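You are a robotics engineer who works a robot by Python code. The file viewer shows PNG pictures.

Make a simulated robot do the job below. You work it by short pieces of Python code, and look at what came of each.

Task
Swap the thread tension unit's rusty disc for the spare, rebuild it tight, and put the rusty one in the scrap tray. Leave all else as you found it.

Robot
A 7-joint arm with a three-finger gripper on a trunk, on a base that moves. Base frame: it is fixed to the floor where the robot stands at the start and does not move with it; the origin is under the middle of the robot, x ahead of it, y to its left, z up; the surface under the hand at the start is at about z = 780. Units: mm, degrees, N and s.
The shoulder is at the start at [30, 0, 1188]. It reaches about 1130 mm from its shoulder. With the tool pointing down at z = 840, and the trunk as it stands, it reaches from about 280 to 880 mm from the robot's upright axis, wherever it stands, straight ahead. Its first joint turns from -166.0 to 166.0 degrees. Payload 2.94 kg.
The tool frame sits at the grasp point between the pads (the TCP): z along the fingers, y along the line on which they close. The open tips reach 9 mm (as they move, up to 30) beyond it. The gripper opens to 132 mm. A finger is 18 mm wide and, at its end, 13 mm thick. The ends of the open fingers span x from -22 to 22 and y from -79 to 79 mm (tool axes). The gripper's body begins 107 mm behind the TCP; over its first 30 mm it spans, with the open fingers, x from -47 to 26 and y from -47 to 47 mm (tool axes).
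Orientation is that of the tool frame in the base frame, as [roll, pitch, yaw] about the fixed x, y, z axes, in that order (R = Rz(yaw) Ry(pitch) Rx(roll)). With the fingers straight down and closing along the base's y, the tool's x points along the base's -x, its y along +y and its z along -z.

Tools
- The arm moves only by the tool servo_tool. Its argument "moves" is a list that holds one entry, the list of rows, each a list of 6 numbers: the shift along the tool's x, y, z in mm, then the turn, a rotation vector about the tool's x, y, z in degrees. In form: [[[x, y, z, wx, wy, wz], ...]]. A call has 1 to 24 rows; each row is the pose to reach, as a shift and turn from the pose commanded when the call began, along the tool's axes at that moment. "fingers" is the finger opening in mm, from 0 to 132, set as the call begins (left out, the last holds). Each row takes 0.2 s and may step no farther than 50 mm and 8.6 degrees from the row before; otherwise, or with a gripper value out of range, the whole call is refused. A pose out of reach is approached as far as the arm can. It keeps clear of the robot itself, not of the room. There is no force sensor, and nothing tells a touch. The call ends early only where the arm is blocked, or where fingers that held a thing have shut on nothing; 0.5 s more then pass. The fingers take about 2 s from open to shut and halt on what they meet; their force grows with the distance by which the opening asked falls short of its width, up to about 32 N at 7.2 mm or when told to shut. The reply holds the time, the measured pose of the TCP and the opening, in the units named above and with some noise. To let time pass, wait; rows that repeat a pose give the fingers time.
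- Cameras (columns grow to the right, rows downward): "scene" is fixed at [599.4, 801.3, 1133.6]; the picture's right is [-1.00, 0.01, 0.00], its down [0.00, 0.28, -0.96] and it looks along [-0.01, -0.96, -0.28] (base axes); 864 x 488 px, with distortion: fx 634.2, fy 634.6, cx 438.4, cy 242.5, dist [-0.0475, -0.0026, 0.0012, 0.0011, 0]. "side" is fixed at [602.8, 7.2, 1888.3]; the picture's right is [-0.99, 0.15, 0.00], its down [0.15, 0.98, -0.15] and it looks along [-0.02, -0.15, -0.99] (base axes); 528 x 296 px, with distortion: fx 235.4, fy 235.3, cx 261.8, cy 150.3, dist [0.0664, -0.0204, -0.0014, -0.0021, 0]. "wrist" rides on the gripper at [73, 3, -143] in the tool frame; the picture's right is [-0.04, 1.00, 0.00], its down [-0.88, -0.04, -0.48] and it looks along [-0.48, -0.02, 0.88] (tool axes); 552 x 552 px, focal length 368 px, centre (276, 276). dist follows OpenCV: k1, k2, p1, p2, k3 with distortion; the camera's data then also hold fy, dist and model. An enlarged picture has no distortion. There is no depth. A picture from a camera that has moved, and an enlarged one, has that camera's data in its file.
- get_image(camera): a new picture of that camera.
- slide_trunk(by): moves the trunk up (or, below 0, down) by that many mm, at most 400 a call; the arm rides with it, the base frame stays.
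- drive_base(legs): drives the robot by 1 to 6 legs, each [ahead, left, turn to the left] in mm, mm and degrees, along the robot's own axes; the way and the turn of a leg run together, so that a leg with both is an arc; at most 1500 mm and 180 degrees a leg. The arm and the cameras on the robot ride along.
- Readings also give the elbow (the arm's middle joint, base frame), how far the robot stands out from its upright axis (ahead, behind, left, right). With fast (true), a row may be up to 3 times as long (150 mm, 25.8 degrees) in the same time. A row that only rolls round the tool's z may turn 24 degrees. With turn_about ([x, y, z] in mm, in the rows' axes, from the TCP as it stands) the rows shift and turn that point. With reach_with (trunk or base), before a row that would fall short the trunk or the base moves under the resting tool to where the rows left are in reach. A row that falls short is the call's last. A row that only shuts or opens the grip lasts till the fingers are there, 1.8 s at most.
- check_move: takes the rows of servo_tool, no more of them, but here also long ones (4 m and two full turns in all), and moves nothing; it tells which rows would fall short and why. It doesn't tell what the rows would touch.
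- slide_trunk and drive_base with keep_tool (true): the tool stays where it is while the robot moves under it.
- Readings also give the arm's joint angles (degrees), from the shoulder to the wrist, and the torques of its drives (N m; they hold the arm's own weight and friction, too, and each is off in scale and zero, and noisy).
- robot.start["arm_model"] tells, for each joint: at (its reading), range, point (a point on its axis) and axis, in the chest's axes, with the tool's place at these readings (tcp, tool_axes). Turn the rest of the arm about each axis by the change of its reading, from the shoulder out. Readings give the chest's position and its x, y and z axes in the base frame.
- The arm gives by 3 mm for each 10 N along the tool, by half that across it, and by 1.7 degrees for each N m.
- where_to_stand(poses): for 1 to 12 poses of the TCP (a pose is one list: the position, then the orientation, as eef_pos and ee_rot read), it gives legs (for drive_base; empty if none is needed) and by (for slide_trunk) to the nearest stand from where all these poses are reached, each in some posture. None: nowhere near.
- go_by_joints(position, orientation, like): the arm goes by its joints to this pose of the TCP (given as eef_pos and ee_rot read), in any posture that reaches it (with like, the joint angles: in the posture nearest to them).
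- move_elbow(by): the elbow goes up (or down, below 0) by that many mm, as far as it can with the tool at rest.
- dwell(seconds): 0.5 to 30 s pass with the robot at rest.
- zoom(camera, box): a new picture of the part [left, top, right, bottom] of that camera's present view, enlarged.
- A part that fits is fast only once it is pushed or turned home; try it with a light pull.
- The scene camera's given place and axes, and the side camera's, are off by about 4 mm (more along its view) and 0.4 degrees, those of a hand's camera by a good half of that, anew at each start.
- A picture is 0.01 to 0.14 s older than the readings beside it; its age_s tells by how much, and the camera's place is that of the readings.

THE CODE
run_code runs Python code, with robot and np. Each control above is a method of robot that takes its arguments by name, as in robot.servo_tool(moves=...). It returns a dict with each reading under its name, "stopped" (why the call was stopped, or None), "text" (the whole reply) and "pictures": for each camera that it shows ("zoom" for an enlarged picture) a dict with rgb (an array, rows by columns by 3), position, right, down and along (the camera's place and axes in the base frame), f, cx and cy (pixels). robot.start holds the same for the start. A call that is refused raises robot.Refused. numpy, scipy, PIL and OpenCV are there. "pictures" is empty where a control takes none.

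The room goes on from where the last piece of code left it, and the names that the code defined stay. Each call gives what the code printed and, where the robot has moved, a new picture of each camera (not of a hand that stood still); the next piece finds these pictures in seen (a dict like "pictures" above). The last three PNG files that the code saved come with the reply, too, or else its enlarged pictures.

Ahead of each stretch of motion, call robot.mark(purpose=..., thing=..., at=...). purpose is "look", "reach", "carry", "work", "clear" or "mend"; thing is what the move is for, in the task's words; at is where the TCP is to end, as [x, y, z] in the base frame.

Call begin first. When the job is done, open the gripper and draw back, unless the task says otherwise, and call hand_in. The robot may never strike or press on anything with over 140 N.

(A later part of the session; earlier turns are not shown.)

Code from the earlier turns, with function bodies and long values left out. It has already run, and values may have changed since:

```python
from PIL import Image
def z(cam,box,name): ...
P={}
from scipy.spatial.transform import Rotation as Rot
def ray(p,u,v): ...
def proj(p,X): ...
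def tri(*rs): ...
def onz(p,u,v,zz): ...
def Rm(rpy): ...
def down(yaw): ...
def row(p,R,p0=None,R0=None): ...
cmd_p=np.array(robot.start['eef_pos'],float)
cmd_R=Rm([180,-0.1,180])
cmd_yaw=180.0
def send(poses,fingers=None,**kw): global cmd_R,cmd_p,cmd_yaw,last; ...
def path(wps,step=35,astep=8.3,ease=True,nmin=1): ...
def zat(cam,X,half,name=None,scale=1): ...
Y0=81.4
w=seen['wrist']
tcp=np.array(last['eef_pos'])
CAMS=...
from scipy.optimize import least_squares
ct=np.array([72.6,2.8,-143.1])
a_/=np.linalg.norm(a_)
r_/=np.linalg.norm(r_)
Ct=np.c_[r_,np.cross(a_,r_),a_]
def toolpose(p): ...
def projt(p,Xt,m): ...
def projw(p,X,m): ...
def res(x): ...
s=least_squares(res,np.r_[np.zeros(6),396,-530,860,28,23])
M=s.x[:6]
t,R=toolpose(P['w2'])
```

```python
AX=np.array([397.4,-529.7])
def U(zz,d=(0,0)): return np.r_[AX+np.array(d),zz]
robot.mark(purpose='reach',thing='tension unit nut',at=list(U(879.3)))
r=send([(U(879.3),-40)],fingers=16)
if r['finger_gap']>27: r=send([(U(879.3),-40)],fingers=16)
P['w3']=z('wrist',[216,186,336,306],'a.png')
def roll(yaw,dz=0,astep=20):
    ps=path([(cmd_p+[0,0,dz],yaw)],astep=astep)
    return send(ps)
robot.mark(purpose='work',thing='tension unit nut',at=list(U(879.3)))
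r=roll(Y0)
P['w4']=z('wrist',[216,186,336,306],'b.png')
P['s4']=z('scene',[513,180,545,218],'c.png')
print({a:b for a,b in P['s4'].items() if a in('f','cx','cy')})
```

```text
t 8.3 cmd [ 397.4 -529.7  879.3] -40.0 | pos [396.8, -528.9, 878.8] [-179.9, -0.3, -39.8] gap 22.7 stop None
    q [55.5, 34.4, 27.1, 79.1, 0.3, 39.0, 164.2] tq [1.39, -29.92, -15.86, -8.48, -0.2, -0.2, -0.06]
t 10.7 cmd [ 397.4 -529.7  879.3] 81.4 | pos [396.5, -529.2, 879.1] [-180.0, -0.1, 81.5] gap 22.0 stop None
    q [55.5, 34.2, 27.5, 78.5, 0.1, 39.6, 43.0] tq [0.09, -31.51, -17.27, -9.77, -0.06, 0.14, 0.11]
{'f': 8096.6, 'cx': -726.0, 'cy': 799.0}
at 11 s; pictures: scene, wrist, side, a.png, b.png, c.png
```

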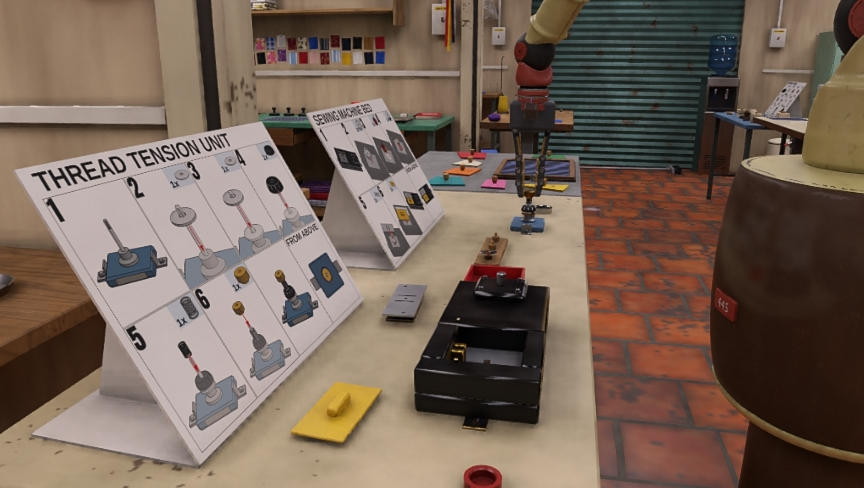

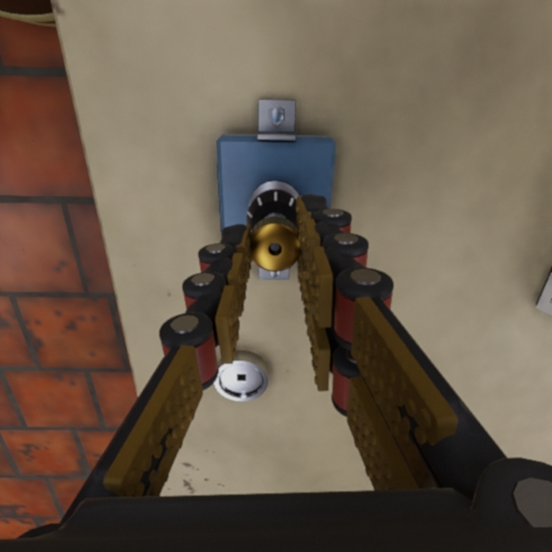

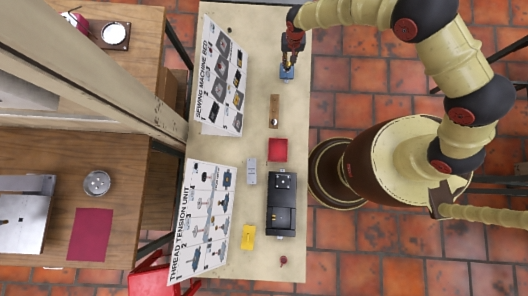

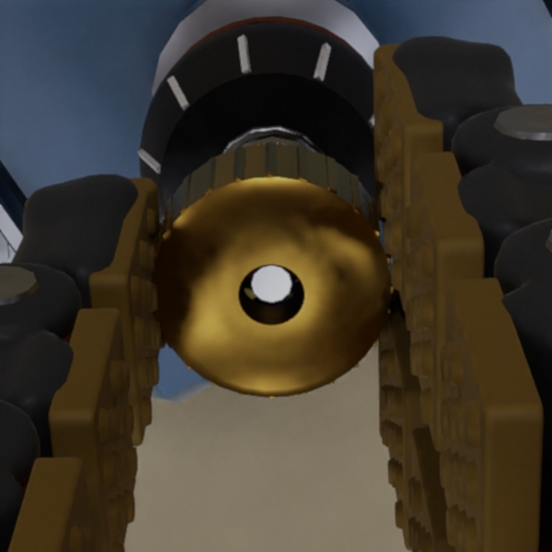

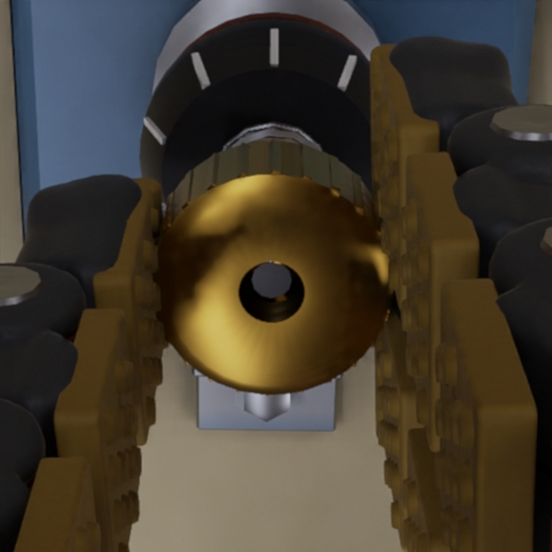

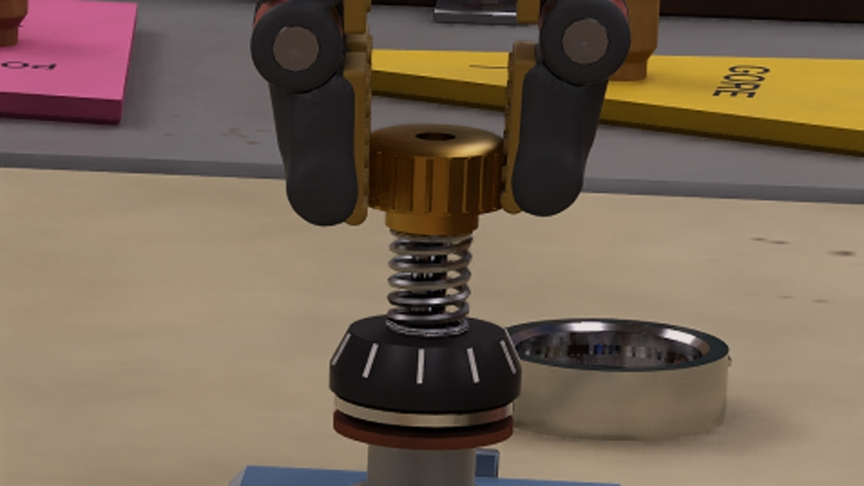

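```python
robot.mark(purpose='work',thing='tension unit nut',at=list(U(880.3)))
try:
    r=roll(288,dz=1.0,astep=22)
except robot.Refused as e:
    print('refused',e); r=roll(288,astep=22)
P['w5']=z('wrist',[216,186,336,306],'b.png')
P['s5']=z('scene',[513,180,545,218],'c.png')
```

```text
t 13.3 cmd [ 397.4 -529.7  880.3] 288.0 | pos [395.7, -529.7, 880.6] [-179.8, 0.0, -72.0] gap 22.0 stop None
    q [55.6, 33.7, 28.3, 78.2, 0.4, 39.6, -163.9] tq [2.87, -32.09, -17.49, -9.41, -0.54, 0.44, 0.28]
at 13 s; pictures: scene, wrist, side, b.png, c.png
```

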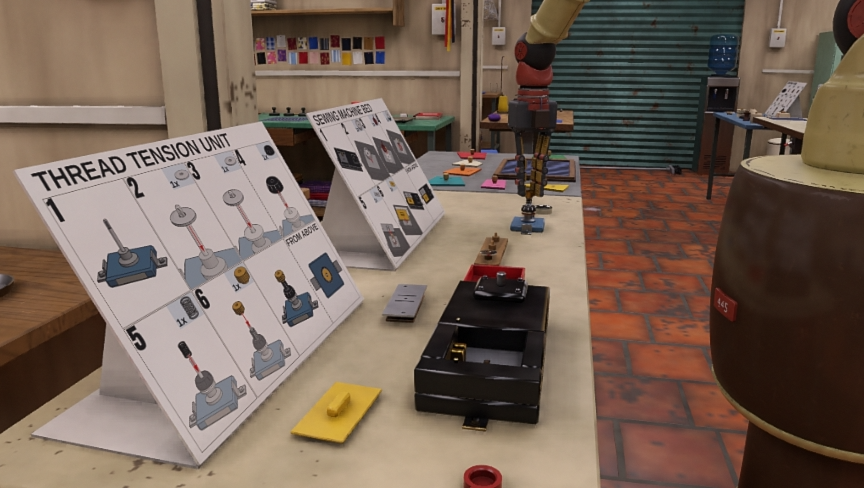

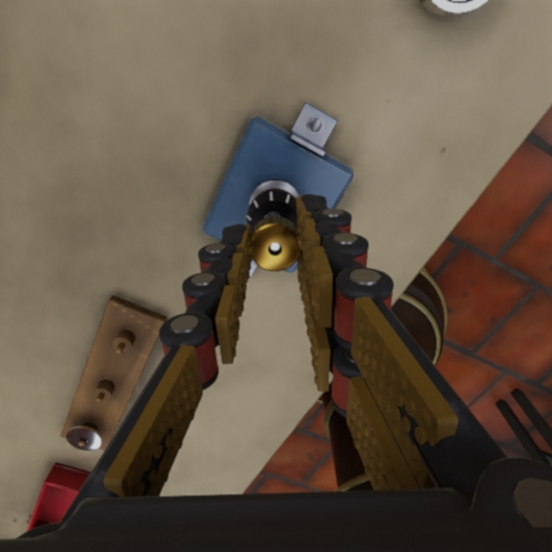

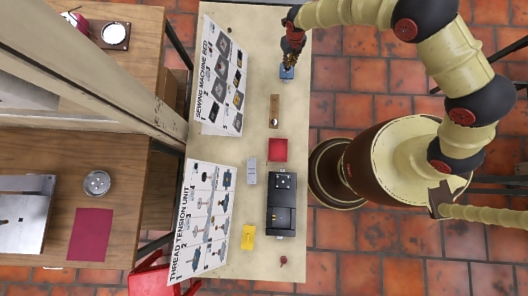

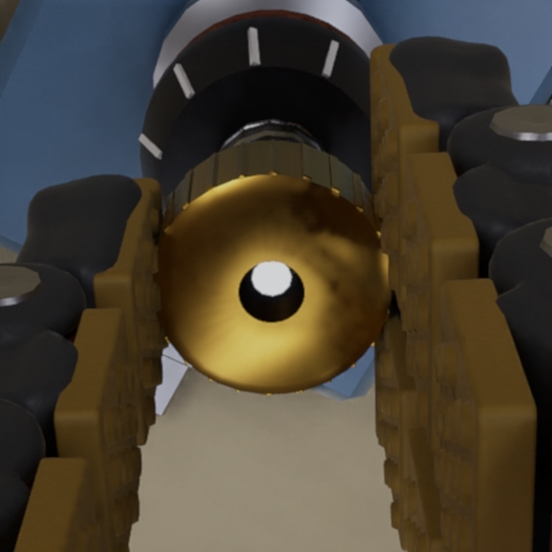

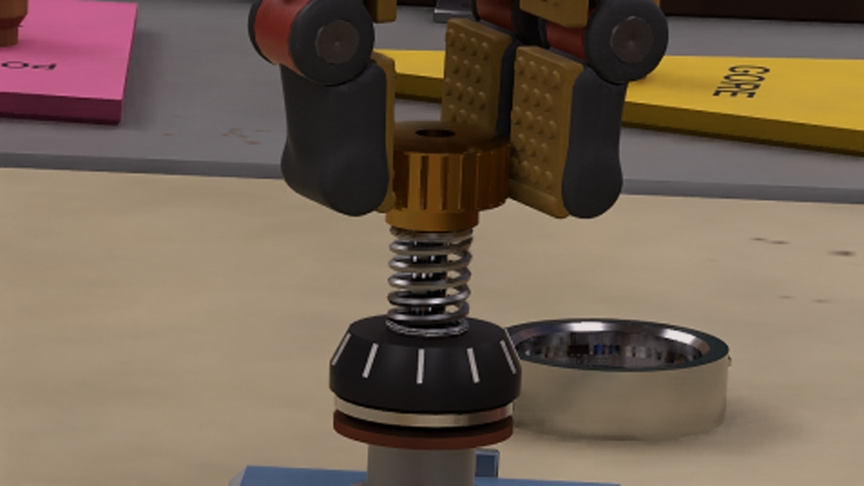

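```python
import cv2
def hold(): return [(cmd_p.copy(),cmd_yaw)]
def unscrew(z0,pull=1.5):
    robot.mark(purpose='work',thing='tension unit nut',at=list(U(z0+0.9+pull)))
    send(hold()+path([(U(z0),-40)],astep=23),fingers=36)
    return send(hold()+path([(U(z0+0.9+pull),288)],astep=23),fingers=16)
r=unscrew(879.8)
P['w6']=z('wrist',[216,186,336,306],'b.png')
P['s6']=z('scene',[513,180,545,218],'c.png')
```

```text
t 18.5 cmd [ 397.4 -529.7  879.8] -40.0 | pos [394.3, -529.4, 880.9] [-179.8, 0.2, -40.2] gap 35.7 stop None
    q [55.5, 33.4, 29.0, 77.5, 0.4, 40.0, 164.3] tq [0.76, -28.46, -15.47, -8.47, -0.17, -0.15, -0.02]
t 23.1 cmd [ 397.4 -529.7  882.2] 288.0 | pos [396.3, -528.1, 881.4] [-179.8, 0.2, -71.6] gap 23.3 stop None
    q [55.5, 32.8, 29.8, 77.1, 0.5, 40.0, -164.3] tq [3.48, -30.99, -17.05, -9.11, -0.54, 0.19, -0.03]
at 23 s; pictures: scene, wrist, side, b.png, c.png
```

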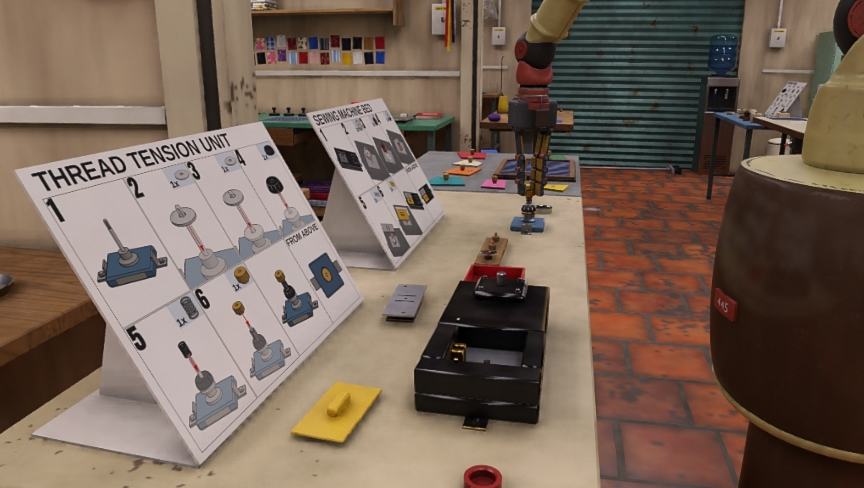

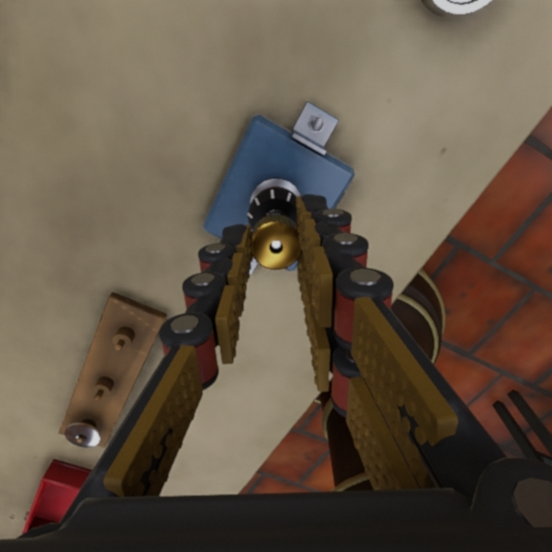

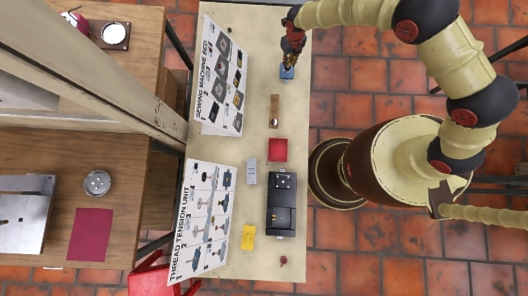

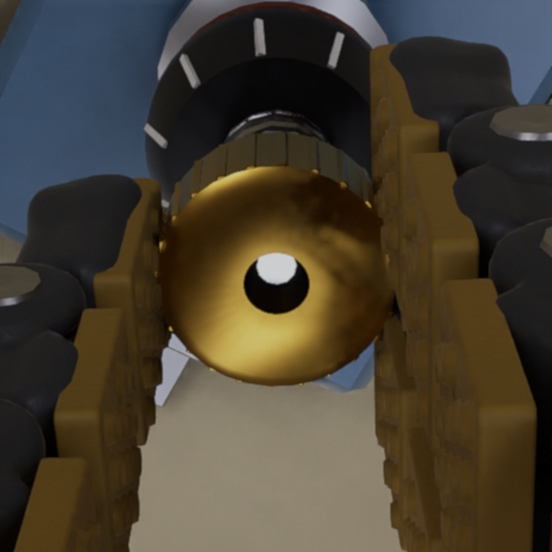

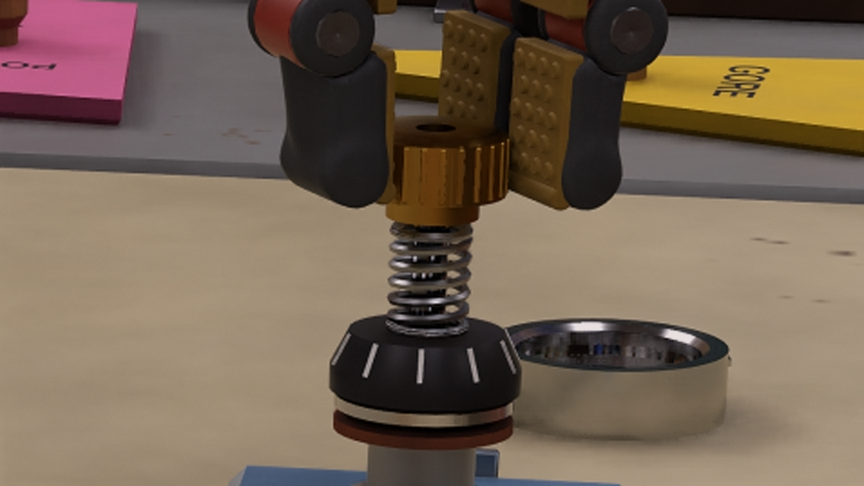

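```python
robot.mark(purpose='work',thing='tension unit nut',at=list(U(880.0)))
send(hold()+path([(U(880.0),-40)],astep=23),fingers=36)
P['w7']=z('wrist',[216,186,336,306],'b.png')
P['s7']=z('scene',[513,180,545,218],'c.png')
```

```text
t 27.5 cmd [ 397.4 -529.7  880. ] -40.0 | pos [393.9, -528.3, 880.8] [179.9, 0.1, -40.1] gap 36.3 stop None
    q [55.4, 32.7, 30.2, 76.8, -0.1, 40.1, 164.7] tq [-0.45, -28.78, -16.04, -8.52, -0.15, -0.1, 0.12]
at 28 s; pictures: scene, wrist, side, b.png, c.png
```

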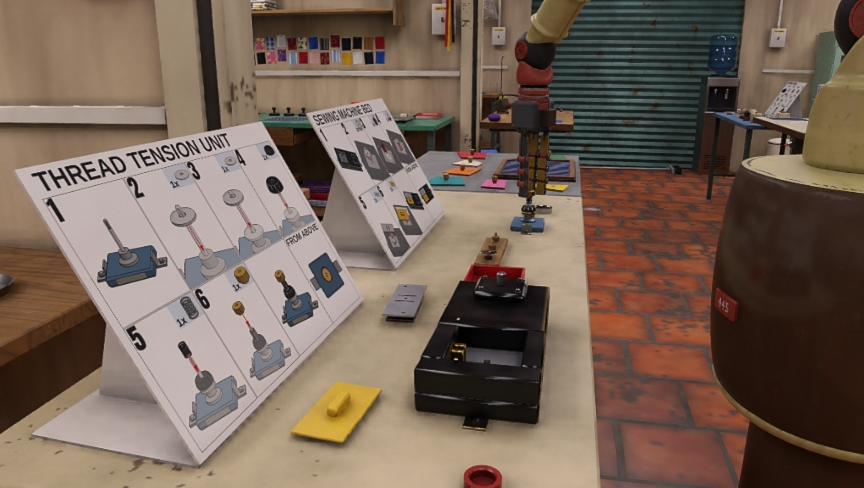

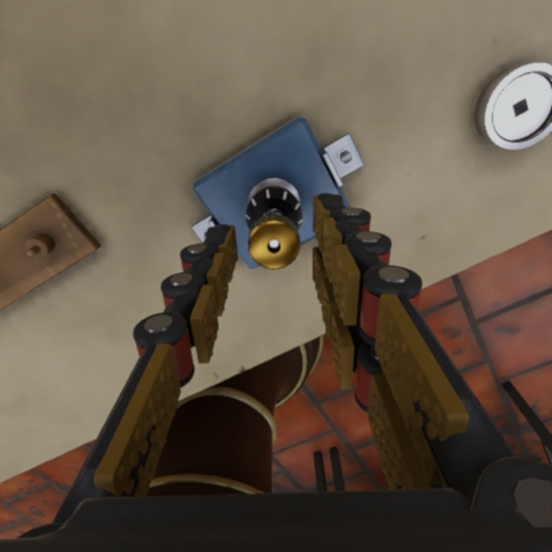

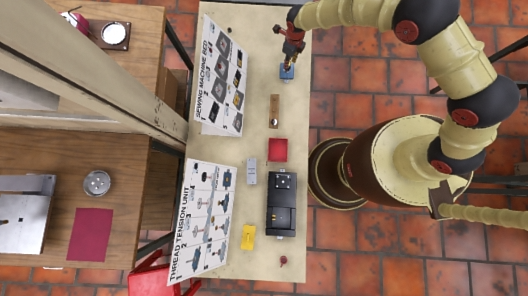

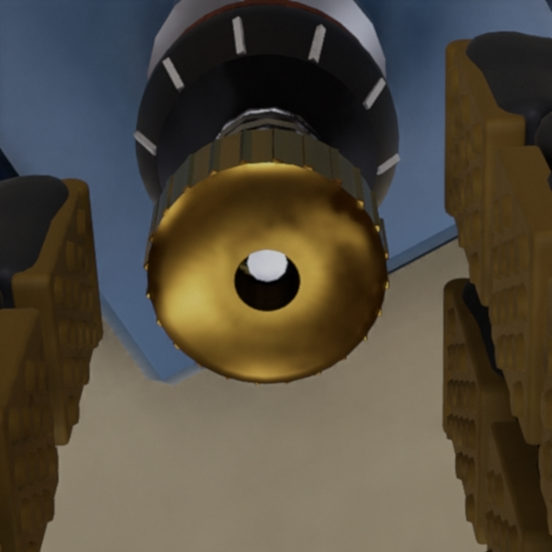

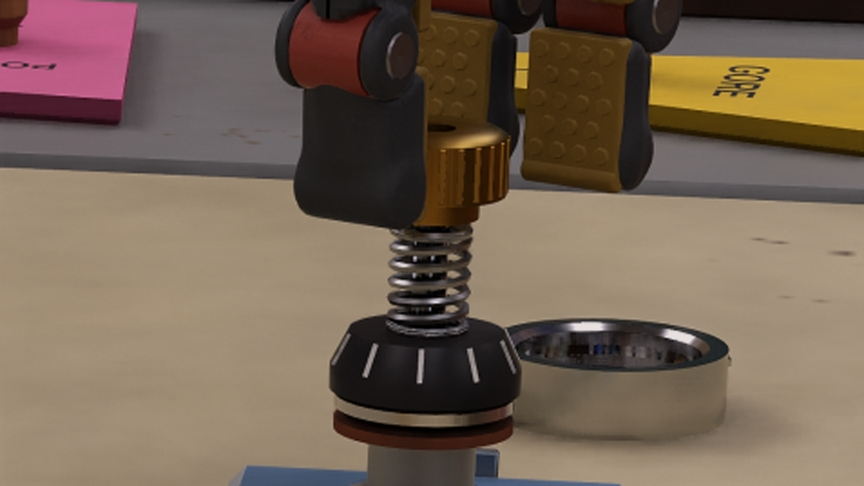

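```python
def intool(p,u,v,zt,m=None):
    m=M if m is None else m
    C=Rot.from_rotvec(m[3:6],degrees=True).as_matrix()@Ct
    d=C@np.array([(u-p['cx'])/p['f'],(v-p['cy'])/p['f'],1]);o=ct+m[:3]
    return (o+d*(zt-o[2])/d[2]).round(2)
print(intool(P['w4'],271.5,292,15.3),intool(P['w7'],267,280,15.0))
o=intool(P['w7'],267,280,15.0)
AX=AX+cmd_R.apply([o[0],o[1],0])[:2];print(AX)
robot.mark(purpose='work',thing='tension unit nut',at=list(U(882.6)))
send([(U(880),-40)],fingers=16)
r=send(path([(U(882.6),288)],astep=23))
P['w8']=z('wrist',[216,186,336,306],'b.png')
P['s8']=z('scene',[513,180,545,218],'c.png')
```

```text
[-0.05  0.12 15.3 ] [ 1.43 -0.28 15.  ]
[ 398.67542408 -530.40469384]
t 28.6 cmd [ 398.7 -530.4  880. ] -40.0 | pos [396.8, -528.7, 881.1] [-180.0, 0.1, -40.0] gap 22.9 stop None
    q [55.4, 33.0, 30.1, 76.5, 0.1, 40.4, 164.5] tq [3.37, -29.29, -15.6, -7.71, -0.53, 0.19, 0.06]
t 32.3 cmd [ 398.7 -530.4  882.6] 288.0 | pos [396.4, -531.1, 881.9] [179.9, 0.3, -71.7] gap 22.4 stop None
    q [55.4, 33.9, 28.0, 77.8, 0.1, 40.3, -163.7] tq [0.29, -30.89, -16.39, -9.47, -0.29, -0.15, 0.11]
at 32 s; pictures: scene, wrist, side, b.png, c.png
```

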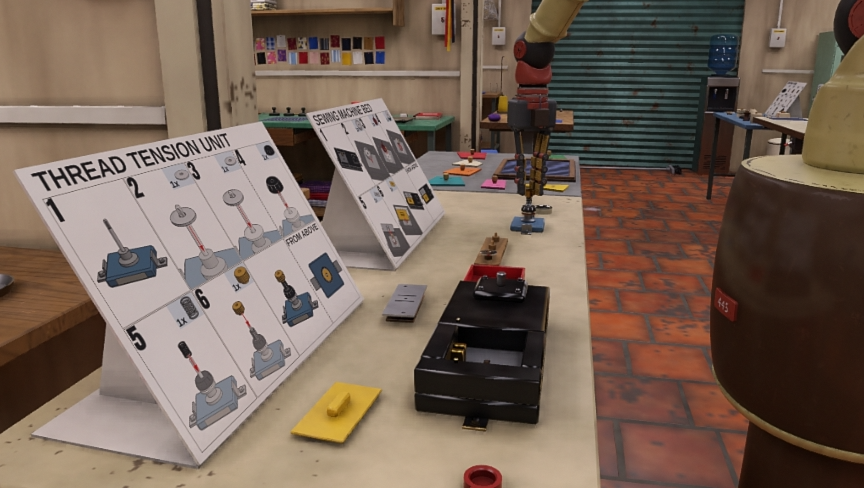

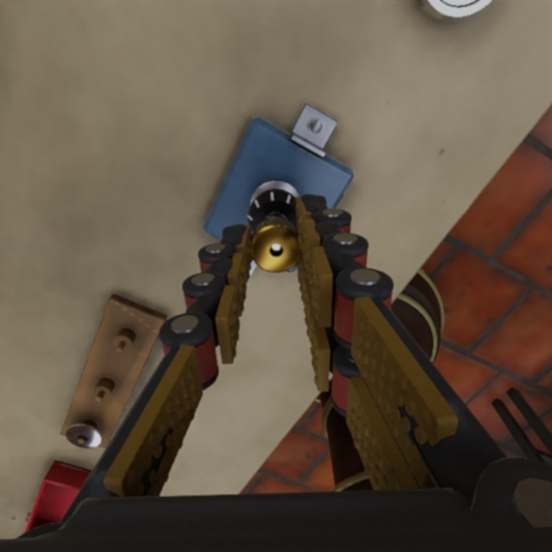

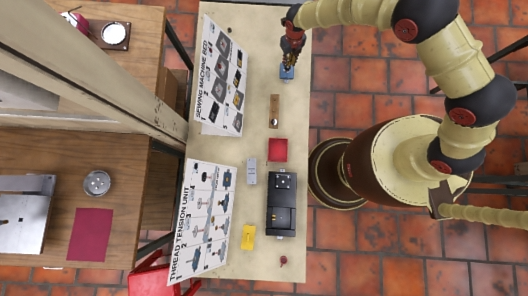

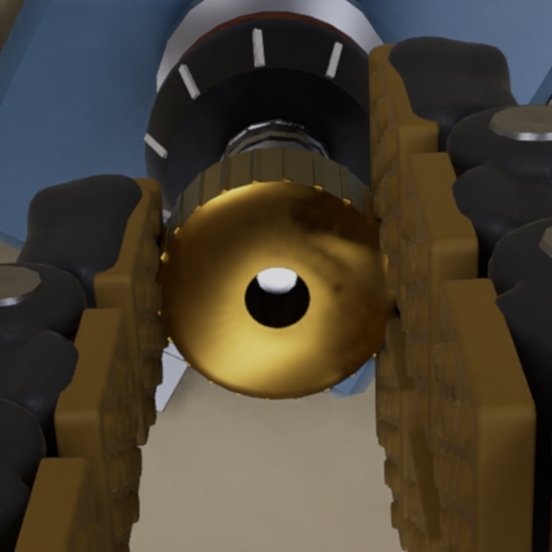

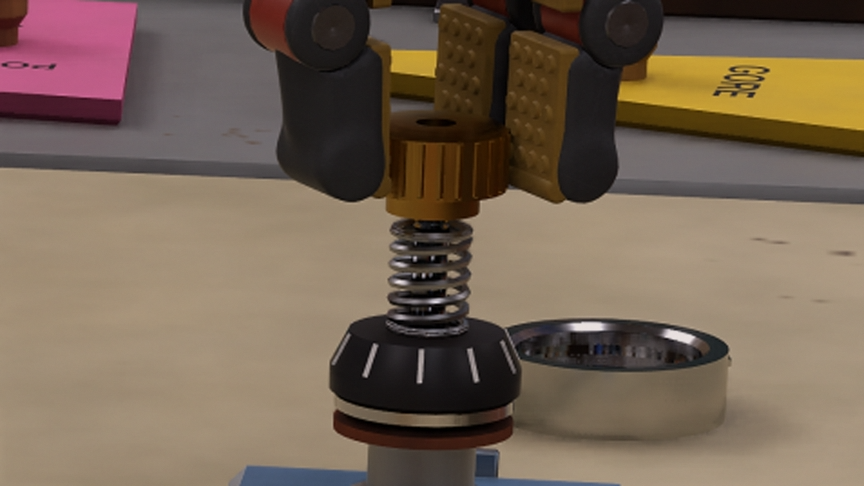

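```python
def nut_bottom(p):
    # lowest brass row in the middle columns of the scene zoom
    a=p['rgb'].astype(float)[:,415:450]
    s=((a[...,0]-a[...,2])/(a[...,0]+a[...,2]+10)).mean(1)
    v=np.where(s[:300]>0.42)[0].max()
    return v+(s[v]-0.42)/(s[v]-s[v+1])
def nut_wrist(p):
    # dark bore in the wrist zoom: centre from its left, right and lower edge
    a=p['rgb'].astype(float);g=(a[...,0]-a[...,2])
    m=(g<12).astype(np.uint8);m[:235]=0;m[350:]=0;m[:,:215]=0;m[:,335:]=0
    n,l,st,c=cv2.connectedComponentsWithStats(m);i=1+np.argmax(st[1:,4]);return c[i].round(1),st[i]
print([round(nut_bottom(P[k]),1) for k in('s4','s5','s6','s8')],nut_bottom(P['s_unit2'])+89)
for k in('w4','w5','w6','w7','w8'):print(nut_wrist(P[k]))
```

```text
[np.float64(236.0), np.float64(232.6), np.float64(226.6), np.float64(221.3)] 236.8200295994475
(array([269.9, 288. ]), array([ 240,  263,   63,   56, 2286], dtype=int32))
(array([269.2, 288.2]), array([ 240,  263,   63,   55, 2361], dtype=int32))
(array([275.6, 281.6]), array([ 245,  254,   63,   57, 2634], dtype=int32))
(array([267.5, 276.6]), array([ 236,  251,   62,   56, 2318], dtype=int32))
(array([276.8, 296.3]), array([ 246,  269,   62,   56, 2643], dtype=int32))
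at 32 s; pictures: none, as the robot has not moved
```

```python
def wz(name='w.png'): return z('wrist',[216,186,336,306],name)
def sz(name='s.png'): return z('scene',[513,180,545,218],name)
def nut_uv(p):
    c,st=nut_wrist(p);assert 55<st[2]<70 and 48<st[3]<64,st
    return st[0]+st[2]/2,st[1]+st[3]/2+1
def unscrew(z0,pull=1.7):
    global AX
    robot.mark(purpose='work',thing='tension unit nut',at=list(U(z0+0.9+pull)))
    send(hold()+path([(U(z0),-40)],astep=23),fingers=36)
    p=wz();o=intool(p,*nut_uv(p),15.3);print('offset',o)
    AX=AX+0.6*cmd_R.apply([o[0],o[1],0])[:2]
    send([(U(z0),-40)],fingers=16)
    send(path([(U(z0+0.9+pull),288)],astep=23))
    wz();return nut_bottom(sz())
nb=221.3;z0=880.8;strokes=3
v=unscrew(z0);strokes+=1;print('rise',(nb-v)/5.95,'total',(238-v)/5.95);nb=v
```

```text
t 36.6 cmd [ 398.7 -530.4  880.8] -40.0 | pos [396.0, -528.7, 881.9] [-179.7, 0.2, -40.1] gap 36.5 stop None
    q [55.5, 33.5, 29.0, 77.2, 0.3, 40.3, 164.3] tq [-0.39, -29.16, -16.09, -8.25, -0.13, -0.12, 0.06]
offset [-0.59 -0.26 15.3 ]
t 38.1 cmd [ 398.5 -530.1  880.8] -40.0 | pos [396.2, -528.4, 882.2] [179.8, 0.0, -40.0] gap 22.0 stop None
    q [55.4, 33.2, 29.1, 77.4, -0.2, 39.9, 164.7] tq [0.3, -28.83, -15.62, -9.16, -0.14, -0.04, -0.02]
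t 41.7 cmd [ 398.5 -530.1  883.4] 288.0 | pos [395.7, -530.2, 885.3] [179.8, 0.1, -72.0] gap 22.0 stop None
    q [55.4, 32.8, 29.7, 76.8, -0.1, 40.5, -163.2] tq [-0.01, -28.09, -16.13, -8.7, -0.1, -0.03, 0.08]
rise 2.147466122816166 total 4.954188811891794
at 42 s; pictures: scene, wrist, side, w.png, s.png
```

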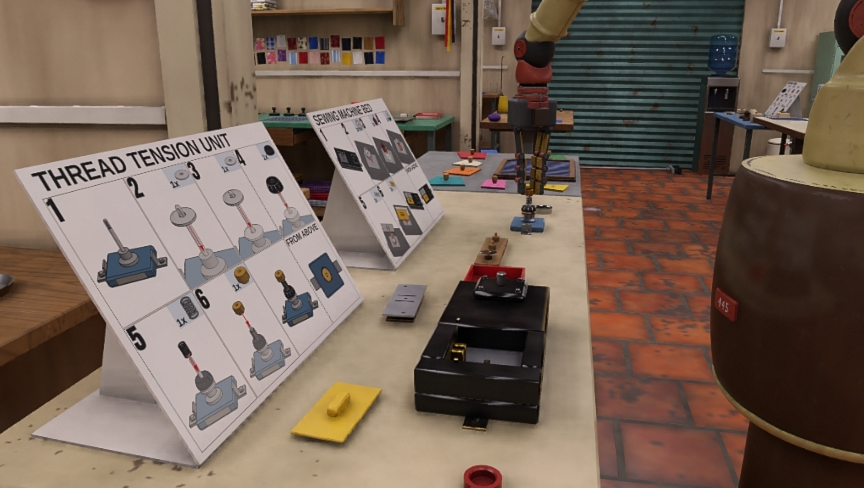

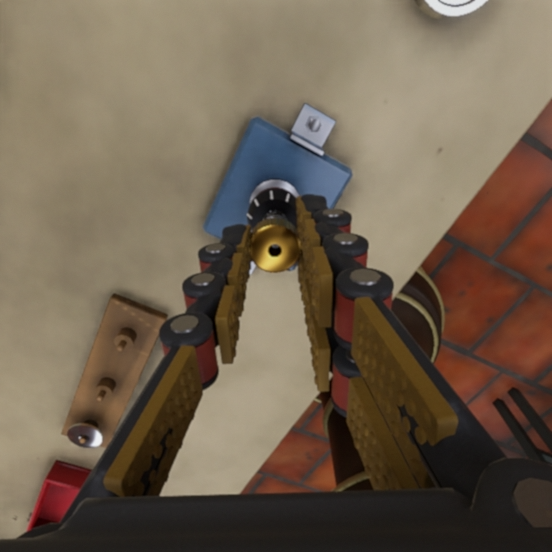

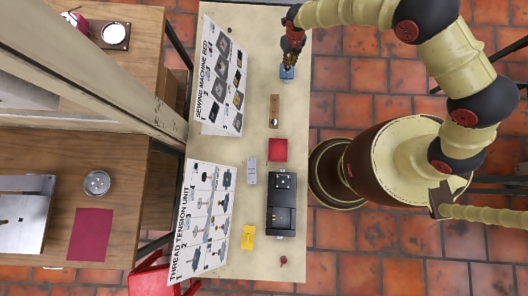

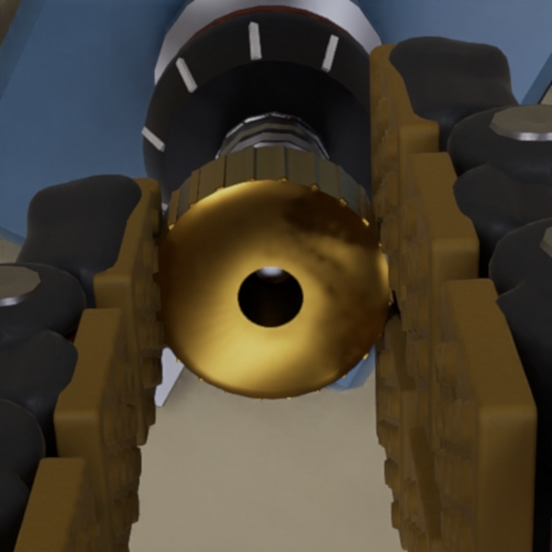

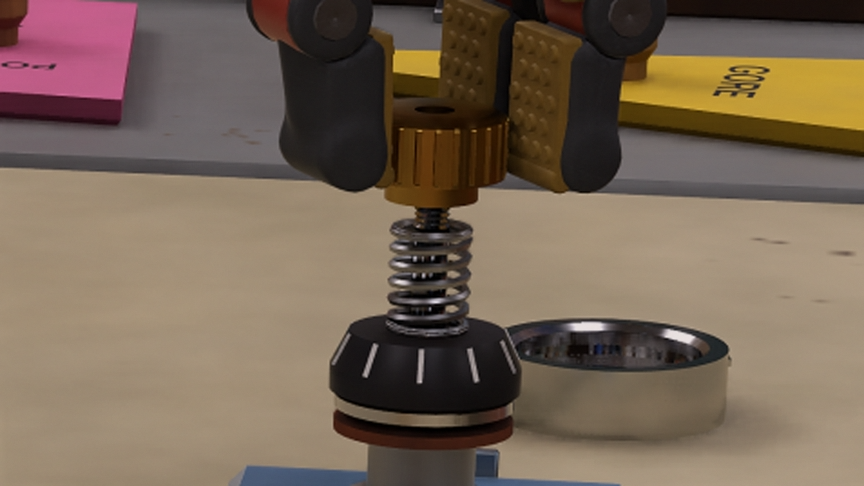

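```python
def wray(p,u,v,t=None,R=None):
    if t is None:t,R=toolpose(p)
    C=Rot.from_rotvec(M[3:6],degrees=True).as_matrix()@Ct
    d=C@np.array([(u-p['cx'])/p['f'],(v-p['cy'])/p['f'],1]);o=ct+M[:3]
    return t+R.apply(o),R.apply(d/np.linalg.norm(d))
def wonz(p,u,v,zz,**k):
    o,d=wray(p,u,v,**k);return (o+d*(zz-o[2])/d[2]).round(1)
def sat(p,u,v,y):
    o,d=ray(p,u,v);return (o+d*(y-o[1])/d[1]).round(2)
N=wonz(P['w1'],274.5,235,864.2);print('nut',N)
B=wonz(P['w1b'],271,57,785);print('bracket edge',B, 'bolt',wonz(P['w1b'],270,120,789),'far bolt',wonz(P['w1'],269,351,789),'far edge',wonz(P['w1'],268,377,785))
nt=sat(P['s_unit'],423,57,N[1]);tb=sat(P['s_unit'],391,479,B[1]);print(nt,tb,nt[2]-tb[2])
# stack heights from front edges (radius r towards the camera)
for name,u,v,rr in (('nut bottom',432,148,8),('knurl bottom',433,127,13),('dial top front',427,258,13),('dial bottom',425,321,16),('disc top rim',425,326,15),('disc bottom rim',425,339,15),('rust top rim',424,347,15),('rust bottom rim',424,361,15),('boss bottom',421,410,9)):
    print(name,round(sat(P['s_unit2'],u,v,N[1]+rr*0.99)[2]-tb[2],1))
for uv in ((297,155),(264,590),(644,60),(633,560),(543,100),(445,368)):
    print(uv,onz(P['t_a'],uv[0]/2,uv[1]/2,780))
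P['s9']=z('scene',[519,201,539,217],'a.png')
Image.fromarray(P['s9']['rgb']).resize((1296,729),Image.BICUBIC).save('a.png')
print({a:b for a,b in P['s9'].items() if a in('f','cx','cy')})
```

```text
nut [ 396.9 -529.4  864.2]
bracket edge [ 409.1 -471.5  785. ] bolt [ 407.5 -479.1  789. ] far bolt [ 386.5 -579.8  789. ] far edge [ 384.8 -587.7  785. ]
[ 395.06 -529.4   855.38] [ 407.09 -471.5   774.99] 80.38999999999999
nut bottom 65.2
knurl bottom 69.9
dial top front 47.5
dial bottom 37.4
disc top rim 36.3
disc bottom rim 34.1
rust top rim 32.7
rust bottom rim 30.3
boss bottom 20.3
(297, 155) [ 573.1 -650.6  780. ]
(264, 590) [ 660.2 -249.   780. ]
(644, 60) [ 239.1 -696.2  780. ]
(633, 560) [ 336.1 -226.6  780. ]
(543, 100) [ 339.3 -670.5  780. ]
(445, 368) [ 471.  -426.3  780. ]
{'f': 9545.5, 'cx': -932.6, 'cy': 748.1}
at 42 s; pictures: a.png
```

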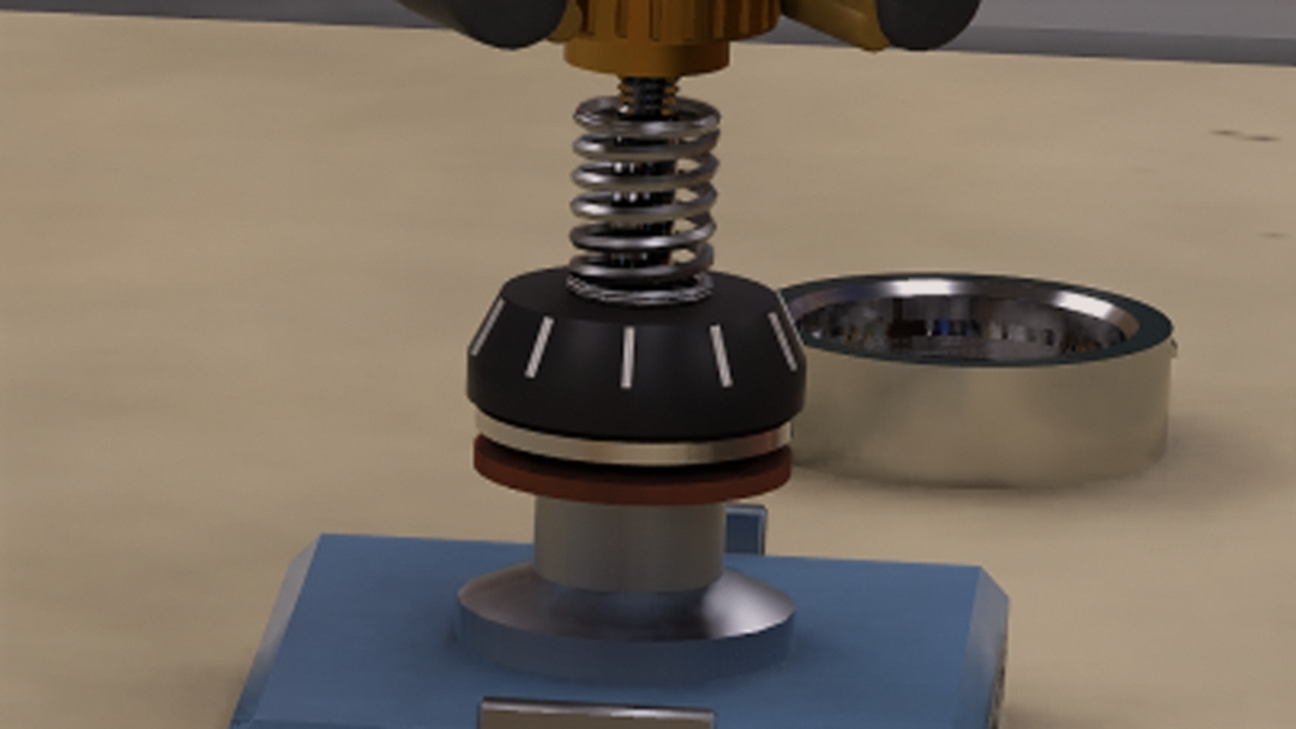

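```python
Y1=261.4
def seq(*segs):
    """segs: (p,yaw,step) pieces joined without stopping"""
    global cmd_p,cmd_yaw
    sp,sy=cmd_p,cmd_yaw;out=[]
    for p,y,st in segs:
        out+=path([(p,y)],step=st,ease=False);cmd_p=np.array(p,float);cmd_yaw=y
    cmd_p,cmd_yaw=sp,sy
    return out
NUT=np.array([464,-607.])
robot.mark(purpose='carry',thing='tension unit nut',at=[464,-607,813])
send(seq((U(889),288,3),(U(901),288,6)))
v=nut_bottom(sz('a.png'));print('rise',(nb-v)/5.95)
if (nb-v)/5.95>14:
    send(seq((U(905,(10,-12)),284,18),(np.r_[NUT+[-8,9],890],268,25),(np.r_[NUT,865],Y1,28),(np.r_[NUT,825],Y1,20),(np.r_[NUT,816],Y1,5)))
    P['s10']=zat('scene',np.r_[NUT,790],30,'a.png');P['w10']=wz('b.png')
    print({a:b for a,b in P['s10'].items() if a in('f','cx','cy')})
```

```text
t 42.9 cmd [ 398.5 -530.1  901. ] 288.0 | pos [397.3, -529.8, 901.5] [180.0, 0.1, -72.2] gap 22.0 stop None
    q [55.4, 31.4, 29.1, 77.3, -0.1, 42.0, -163.1] tq [-0.29, -28.34, -16.52, -9.61, -0.09, 0.06, 0.05]
rise 17.954554656814338
t 45.2 cmd [ 464. -607.  816.] 261.4 | pos [463.0, -607.6, 817.4] [-179.8, 0.1, -98.7] gap 22.0 stop None
    q [54.7, 53.5, 21.2, 58.0, 0.4, 46.9, -136.3] tq [-1.14, -33.83, -16.63, -9.41, -0.12, -0.01, 0.0]
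{'f': 9545.5, 'cx': -382.2, 'cy': 709.7}
at 45 s; pictures: scene, wrist, side, a.png, b.png
```

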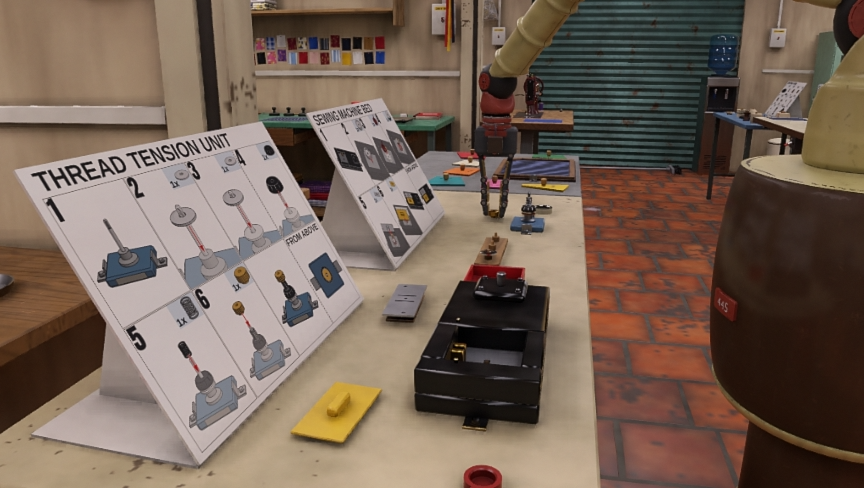

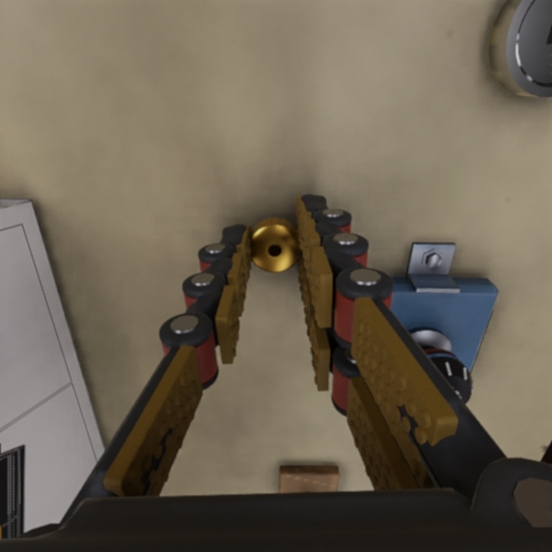

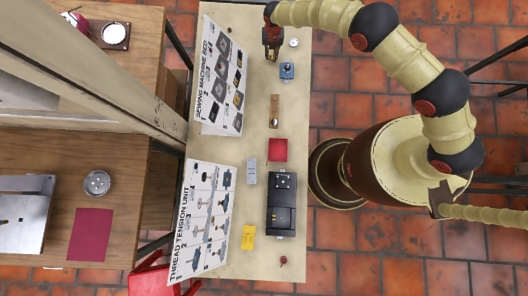

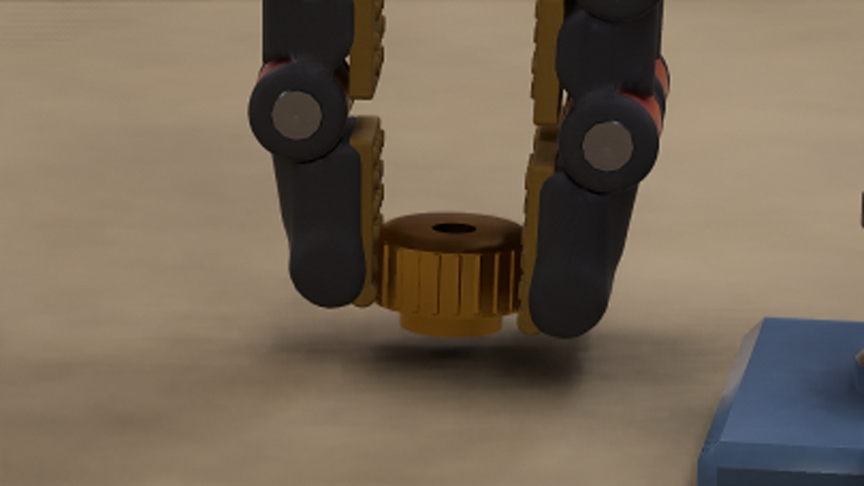

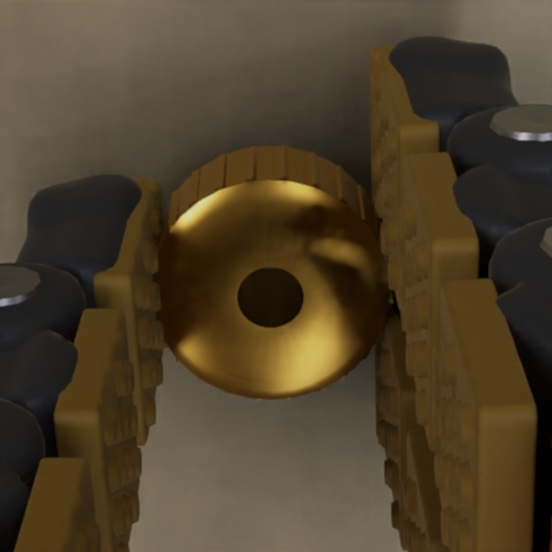

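```python
T0=775.0
def Hs(p,u,v,y): return round(sat(p,u,v,y)[2]-T0,2)
gap=Hs(P['s10'],454,228,-606.5)-15.2;print('gap',gap)
zn=816-min(max(gap,3),5)-0.3
robot.mark(purpose='carry',thing='tension unit nut',at=[464,-607,zn])
send(seq((np.r_[NUT,zn],Y1,2.5)))
P['s11']=zat('scene',np.r_[NUT,790],30,'c.png')
robot.mark(purpose='clear',thing='tension unit nut',at=[464,-607,850])
send(hold(),fingers=38)
P['w11']=wz('x.png');print(nut_uv(P['w10']) if 0 else '')
robot.mark(purpose='reach',thing='tension unit spring',at=list(U(862.5)))
send(seq((np.r_[NUT,822],Y1,10),(np.r_[NUT,865],Y1,25),(np.r_[NUT+[-10,12],892],Y1,32),(U(903,(12,-14)),Y1,35),(U(897),Y1,20),(U(872),Y1,13),(U(866),Y1,6)))
P['w12']=wz('b.png');P['s12']=sz('a.png')
```

```text
gap 3.25
t 46.1 cmd [ 464.  -607.   812.4] 261.4 | pos [462.5, -606.0, 813.6] [-179.8, 0.0, -98.7] gap 22.0 stop None
    q [54.7, 53.8, 21.3, 57.9, 0.3, 46.6, -136.3] tq [-0.33, -33.46, -17.18, -9.68, -0.05, -0.03, 0.01]
t 47.3 cmd [ 464.  -607.   812.4] 261.4 | pos [462.4, -606.0, 813.1] [-179.9, 0.1, -98.7] gap 37.7 stop None
    q [54.7, 53.9, 21.2, 57.8, 0.3, 46.7, -136.3] tq [-0.55, -33.95, -17.12, -9.04, -0.24, 0.01, 0.11]

t 49.7 cmd [ 398.5 -530.1  866. ] 261.4 | pos [397.0, -529.4, 867.5] [-179.9, 0.1, -98.7] gap 37.7 stop None
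    q [55.5, 34.8, 28.9, 77.3, 0.4, 38.8, -137.2] tq [-0.94, -28.88, -15.19, -8.22, -0.16, -0.14, 0.05]
at 50 s; pictures: scene, wrist, side, x.png, b.png, a.png
```

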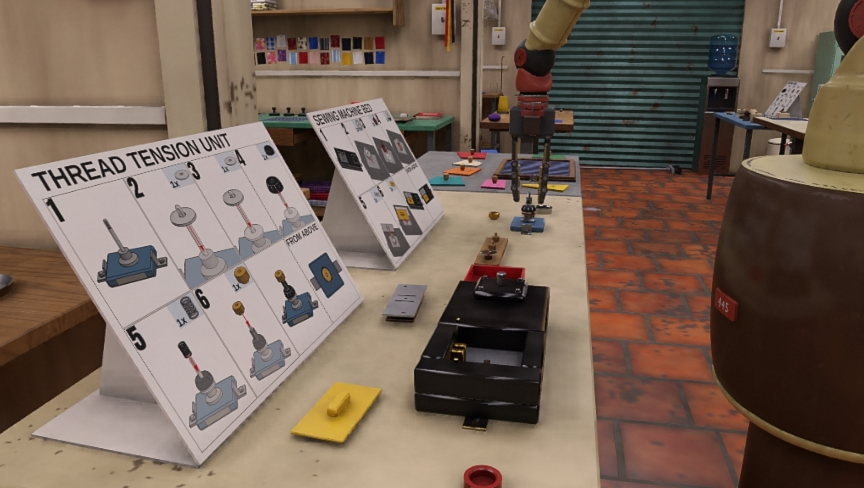

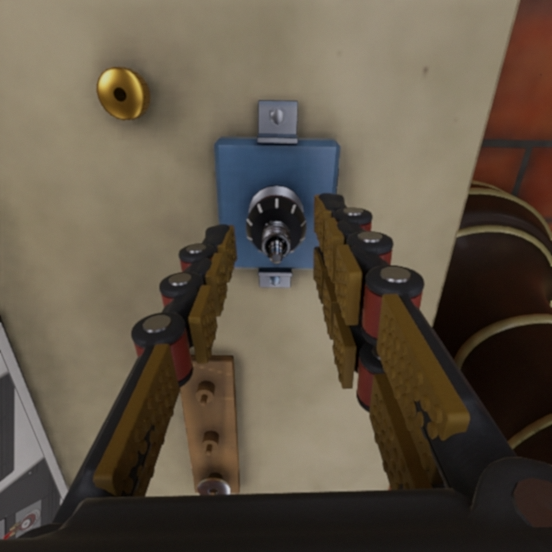

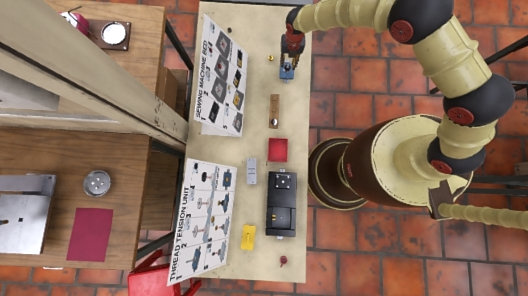

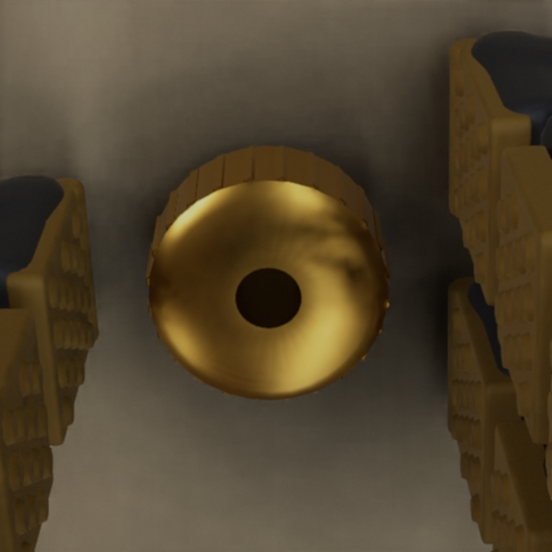

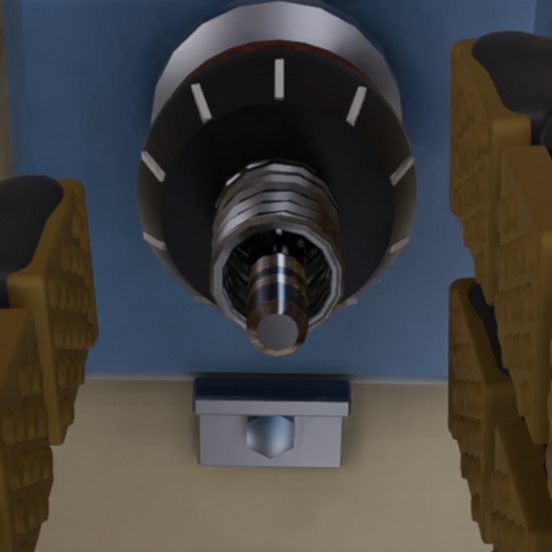

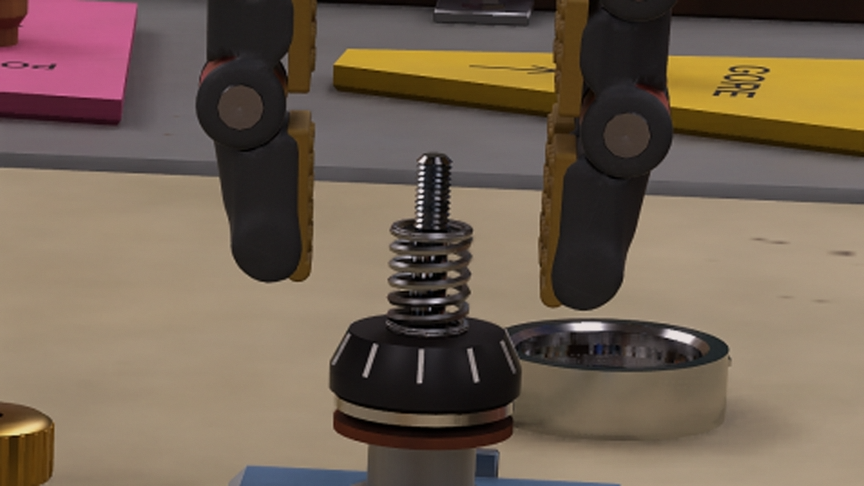

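```python
YU=-529.4;E=26.7
Ht=Hs(P['s12'],268,282,YU+9+4);Ht2=Hs(P['s12'],585,310,YU+22-4);Hp=Hs(P['s12'],434,155,YU)
print(Ht,Ht2,Hp,'ref',Hs(P['s4'],325,226,YU+22+3),Hs(P['s4'],545,216,YU+9-3),Hs(P['s4'],435,136,YU))
o=intool(P['w12'],278,331,E-(Hp-Ht));print('post',o)
print('spring top',intool(P['w12'],276,275,E-(66-Ht)))
print('dial',intool(P['w12'],277,178,E-(40-Ht)))
```

```text
58.7 54.98 77.48 ref 70.87 68.33 80.73
post [-0.89  0.71  7.92]
spring top [-0.    0.59 19.4 ]
dial [ 0.82  0.83 45.4 ]
at 50 s; pictures: none, as the robot has not moved
```

```python
E=27.0
def shift(dx,dy): return cmd_R.apply([dx,dy,0])[:2]
AX=AX+shift(0.6,0.55);print(AX)
robot.mark(purpose='reach',thing='tension unit spring',at=list(U(863)))
send(seq((U(863),Y1,4)),fingers=5)
if last['finger_gap']>14: send(hold(),fingers=5)
P['w13']=wz('b.png');P['s13']=sz('a.png')
```

```text
[ 397.870982   -530.56865348]
t 50.6 cmd [ 397.9 -530.6  863. ] 261.4 | pos [396.0, -530.0, 863.7] [-179.9, 0.2, -98.7] gap 12.4 stop None
    q [55.6, 35.1, 28.9, 77.1, 0.4, 38.6, -137.3] tq [-0.54, -29.08, -15.51, -8.02, -0.26, 0.13, 0.06]
at 51 s; pictures: scene, wrist, side, b.png, a.png
```

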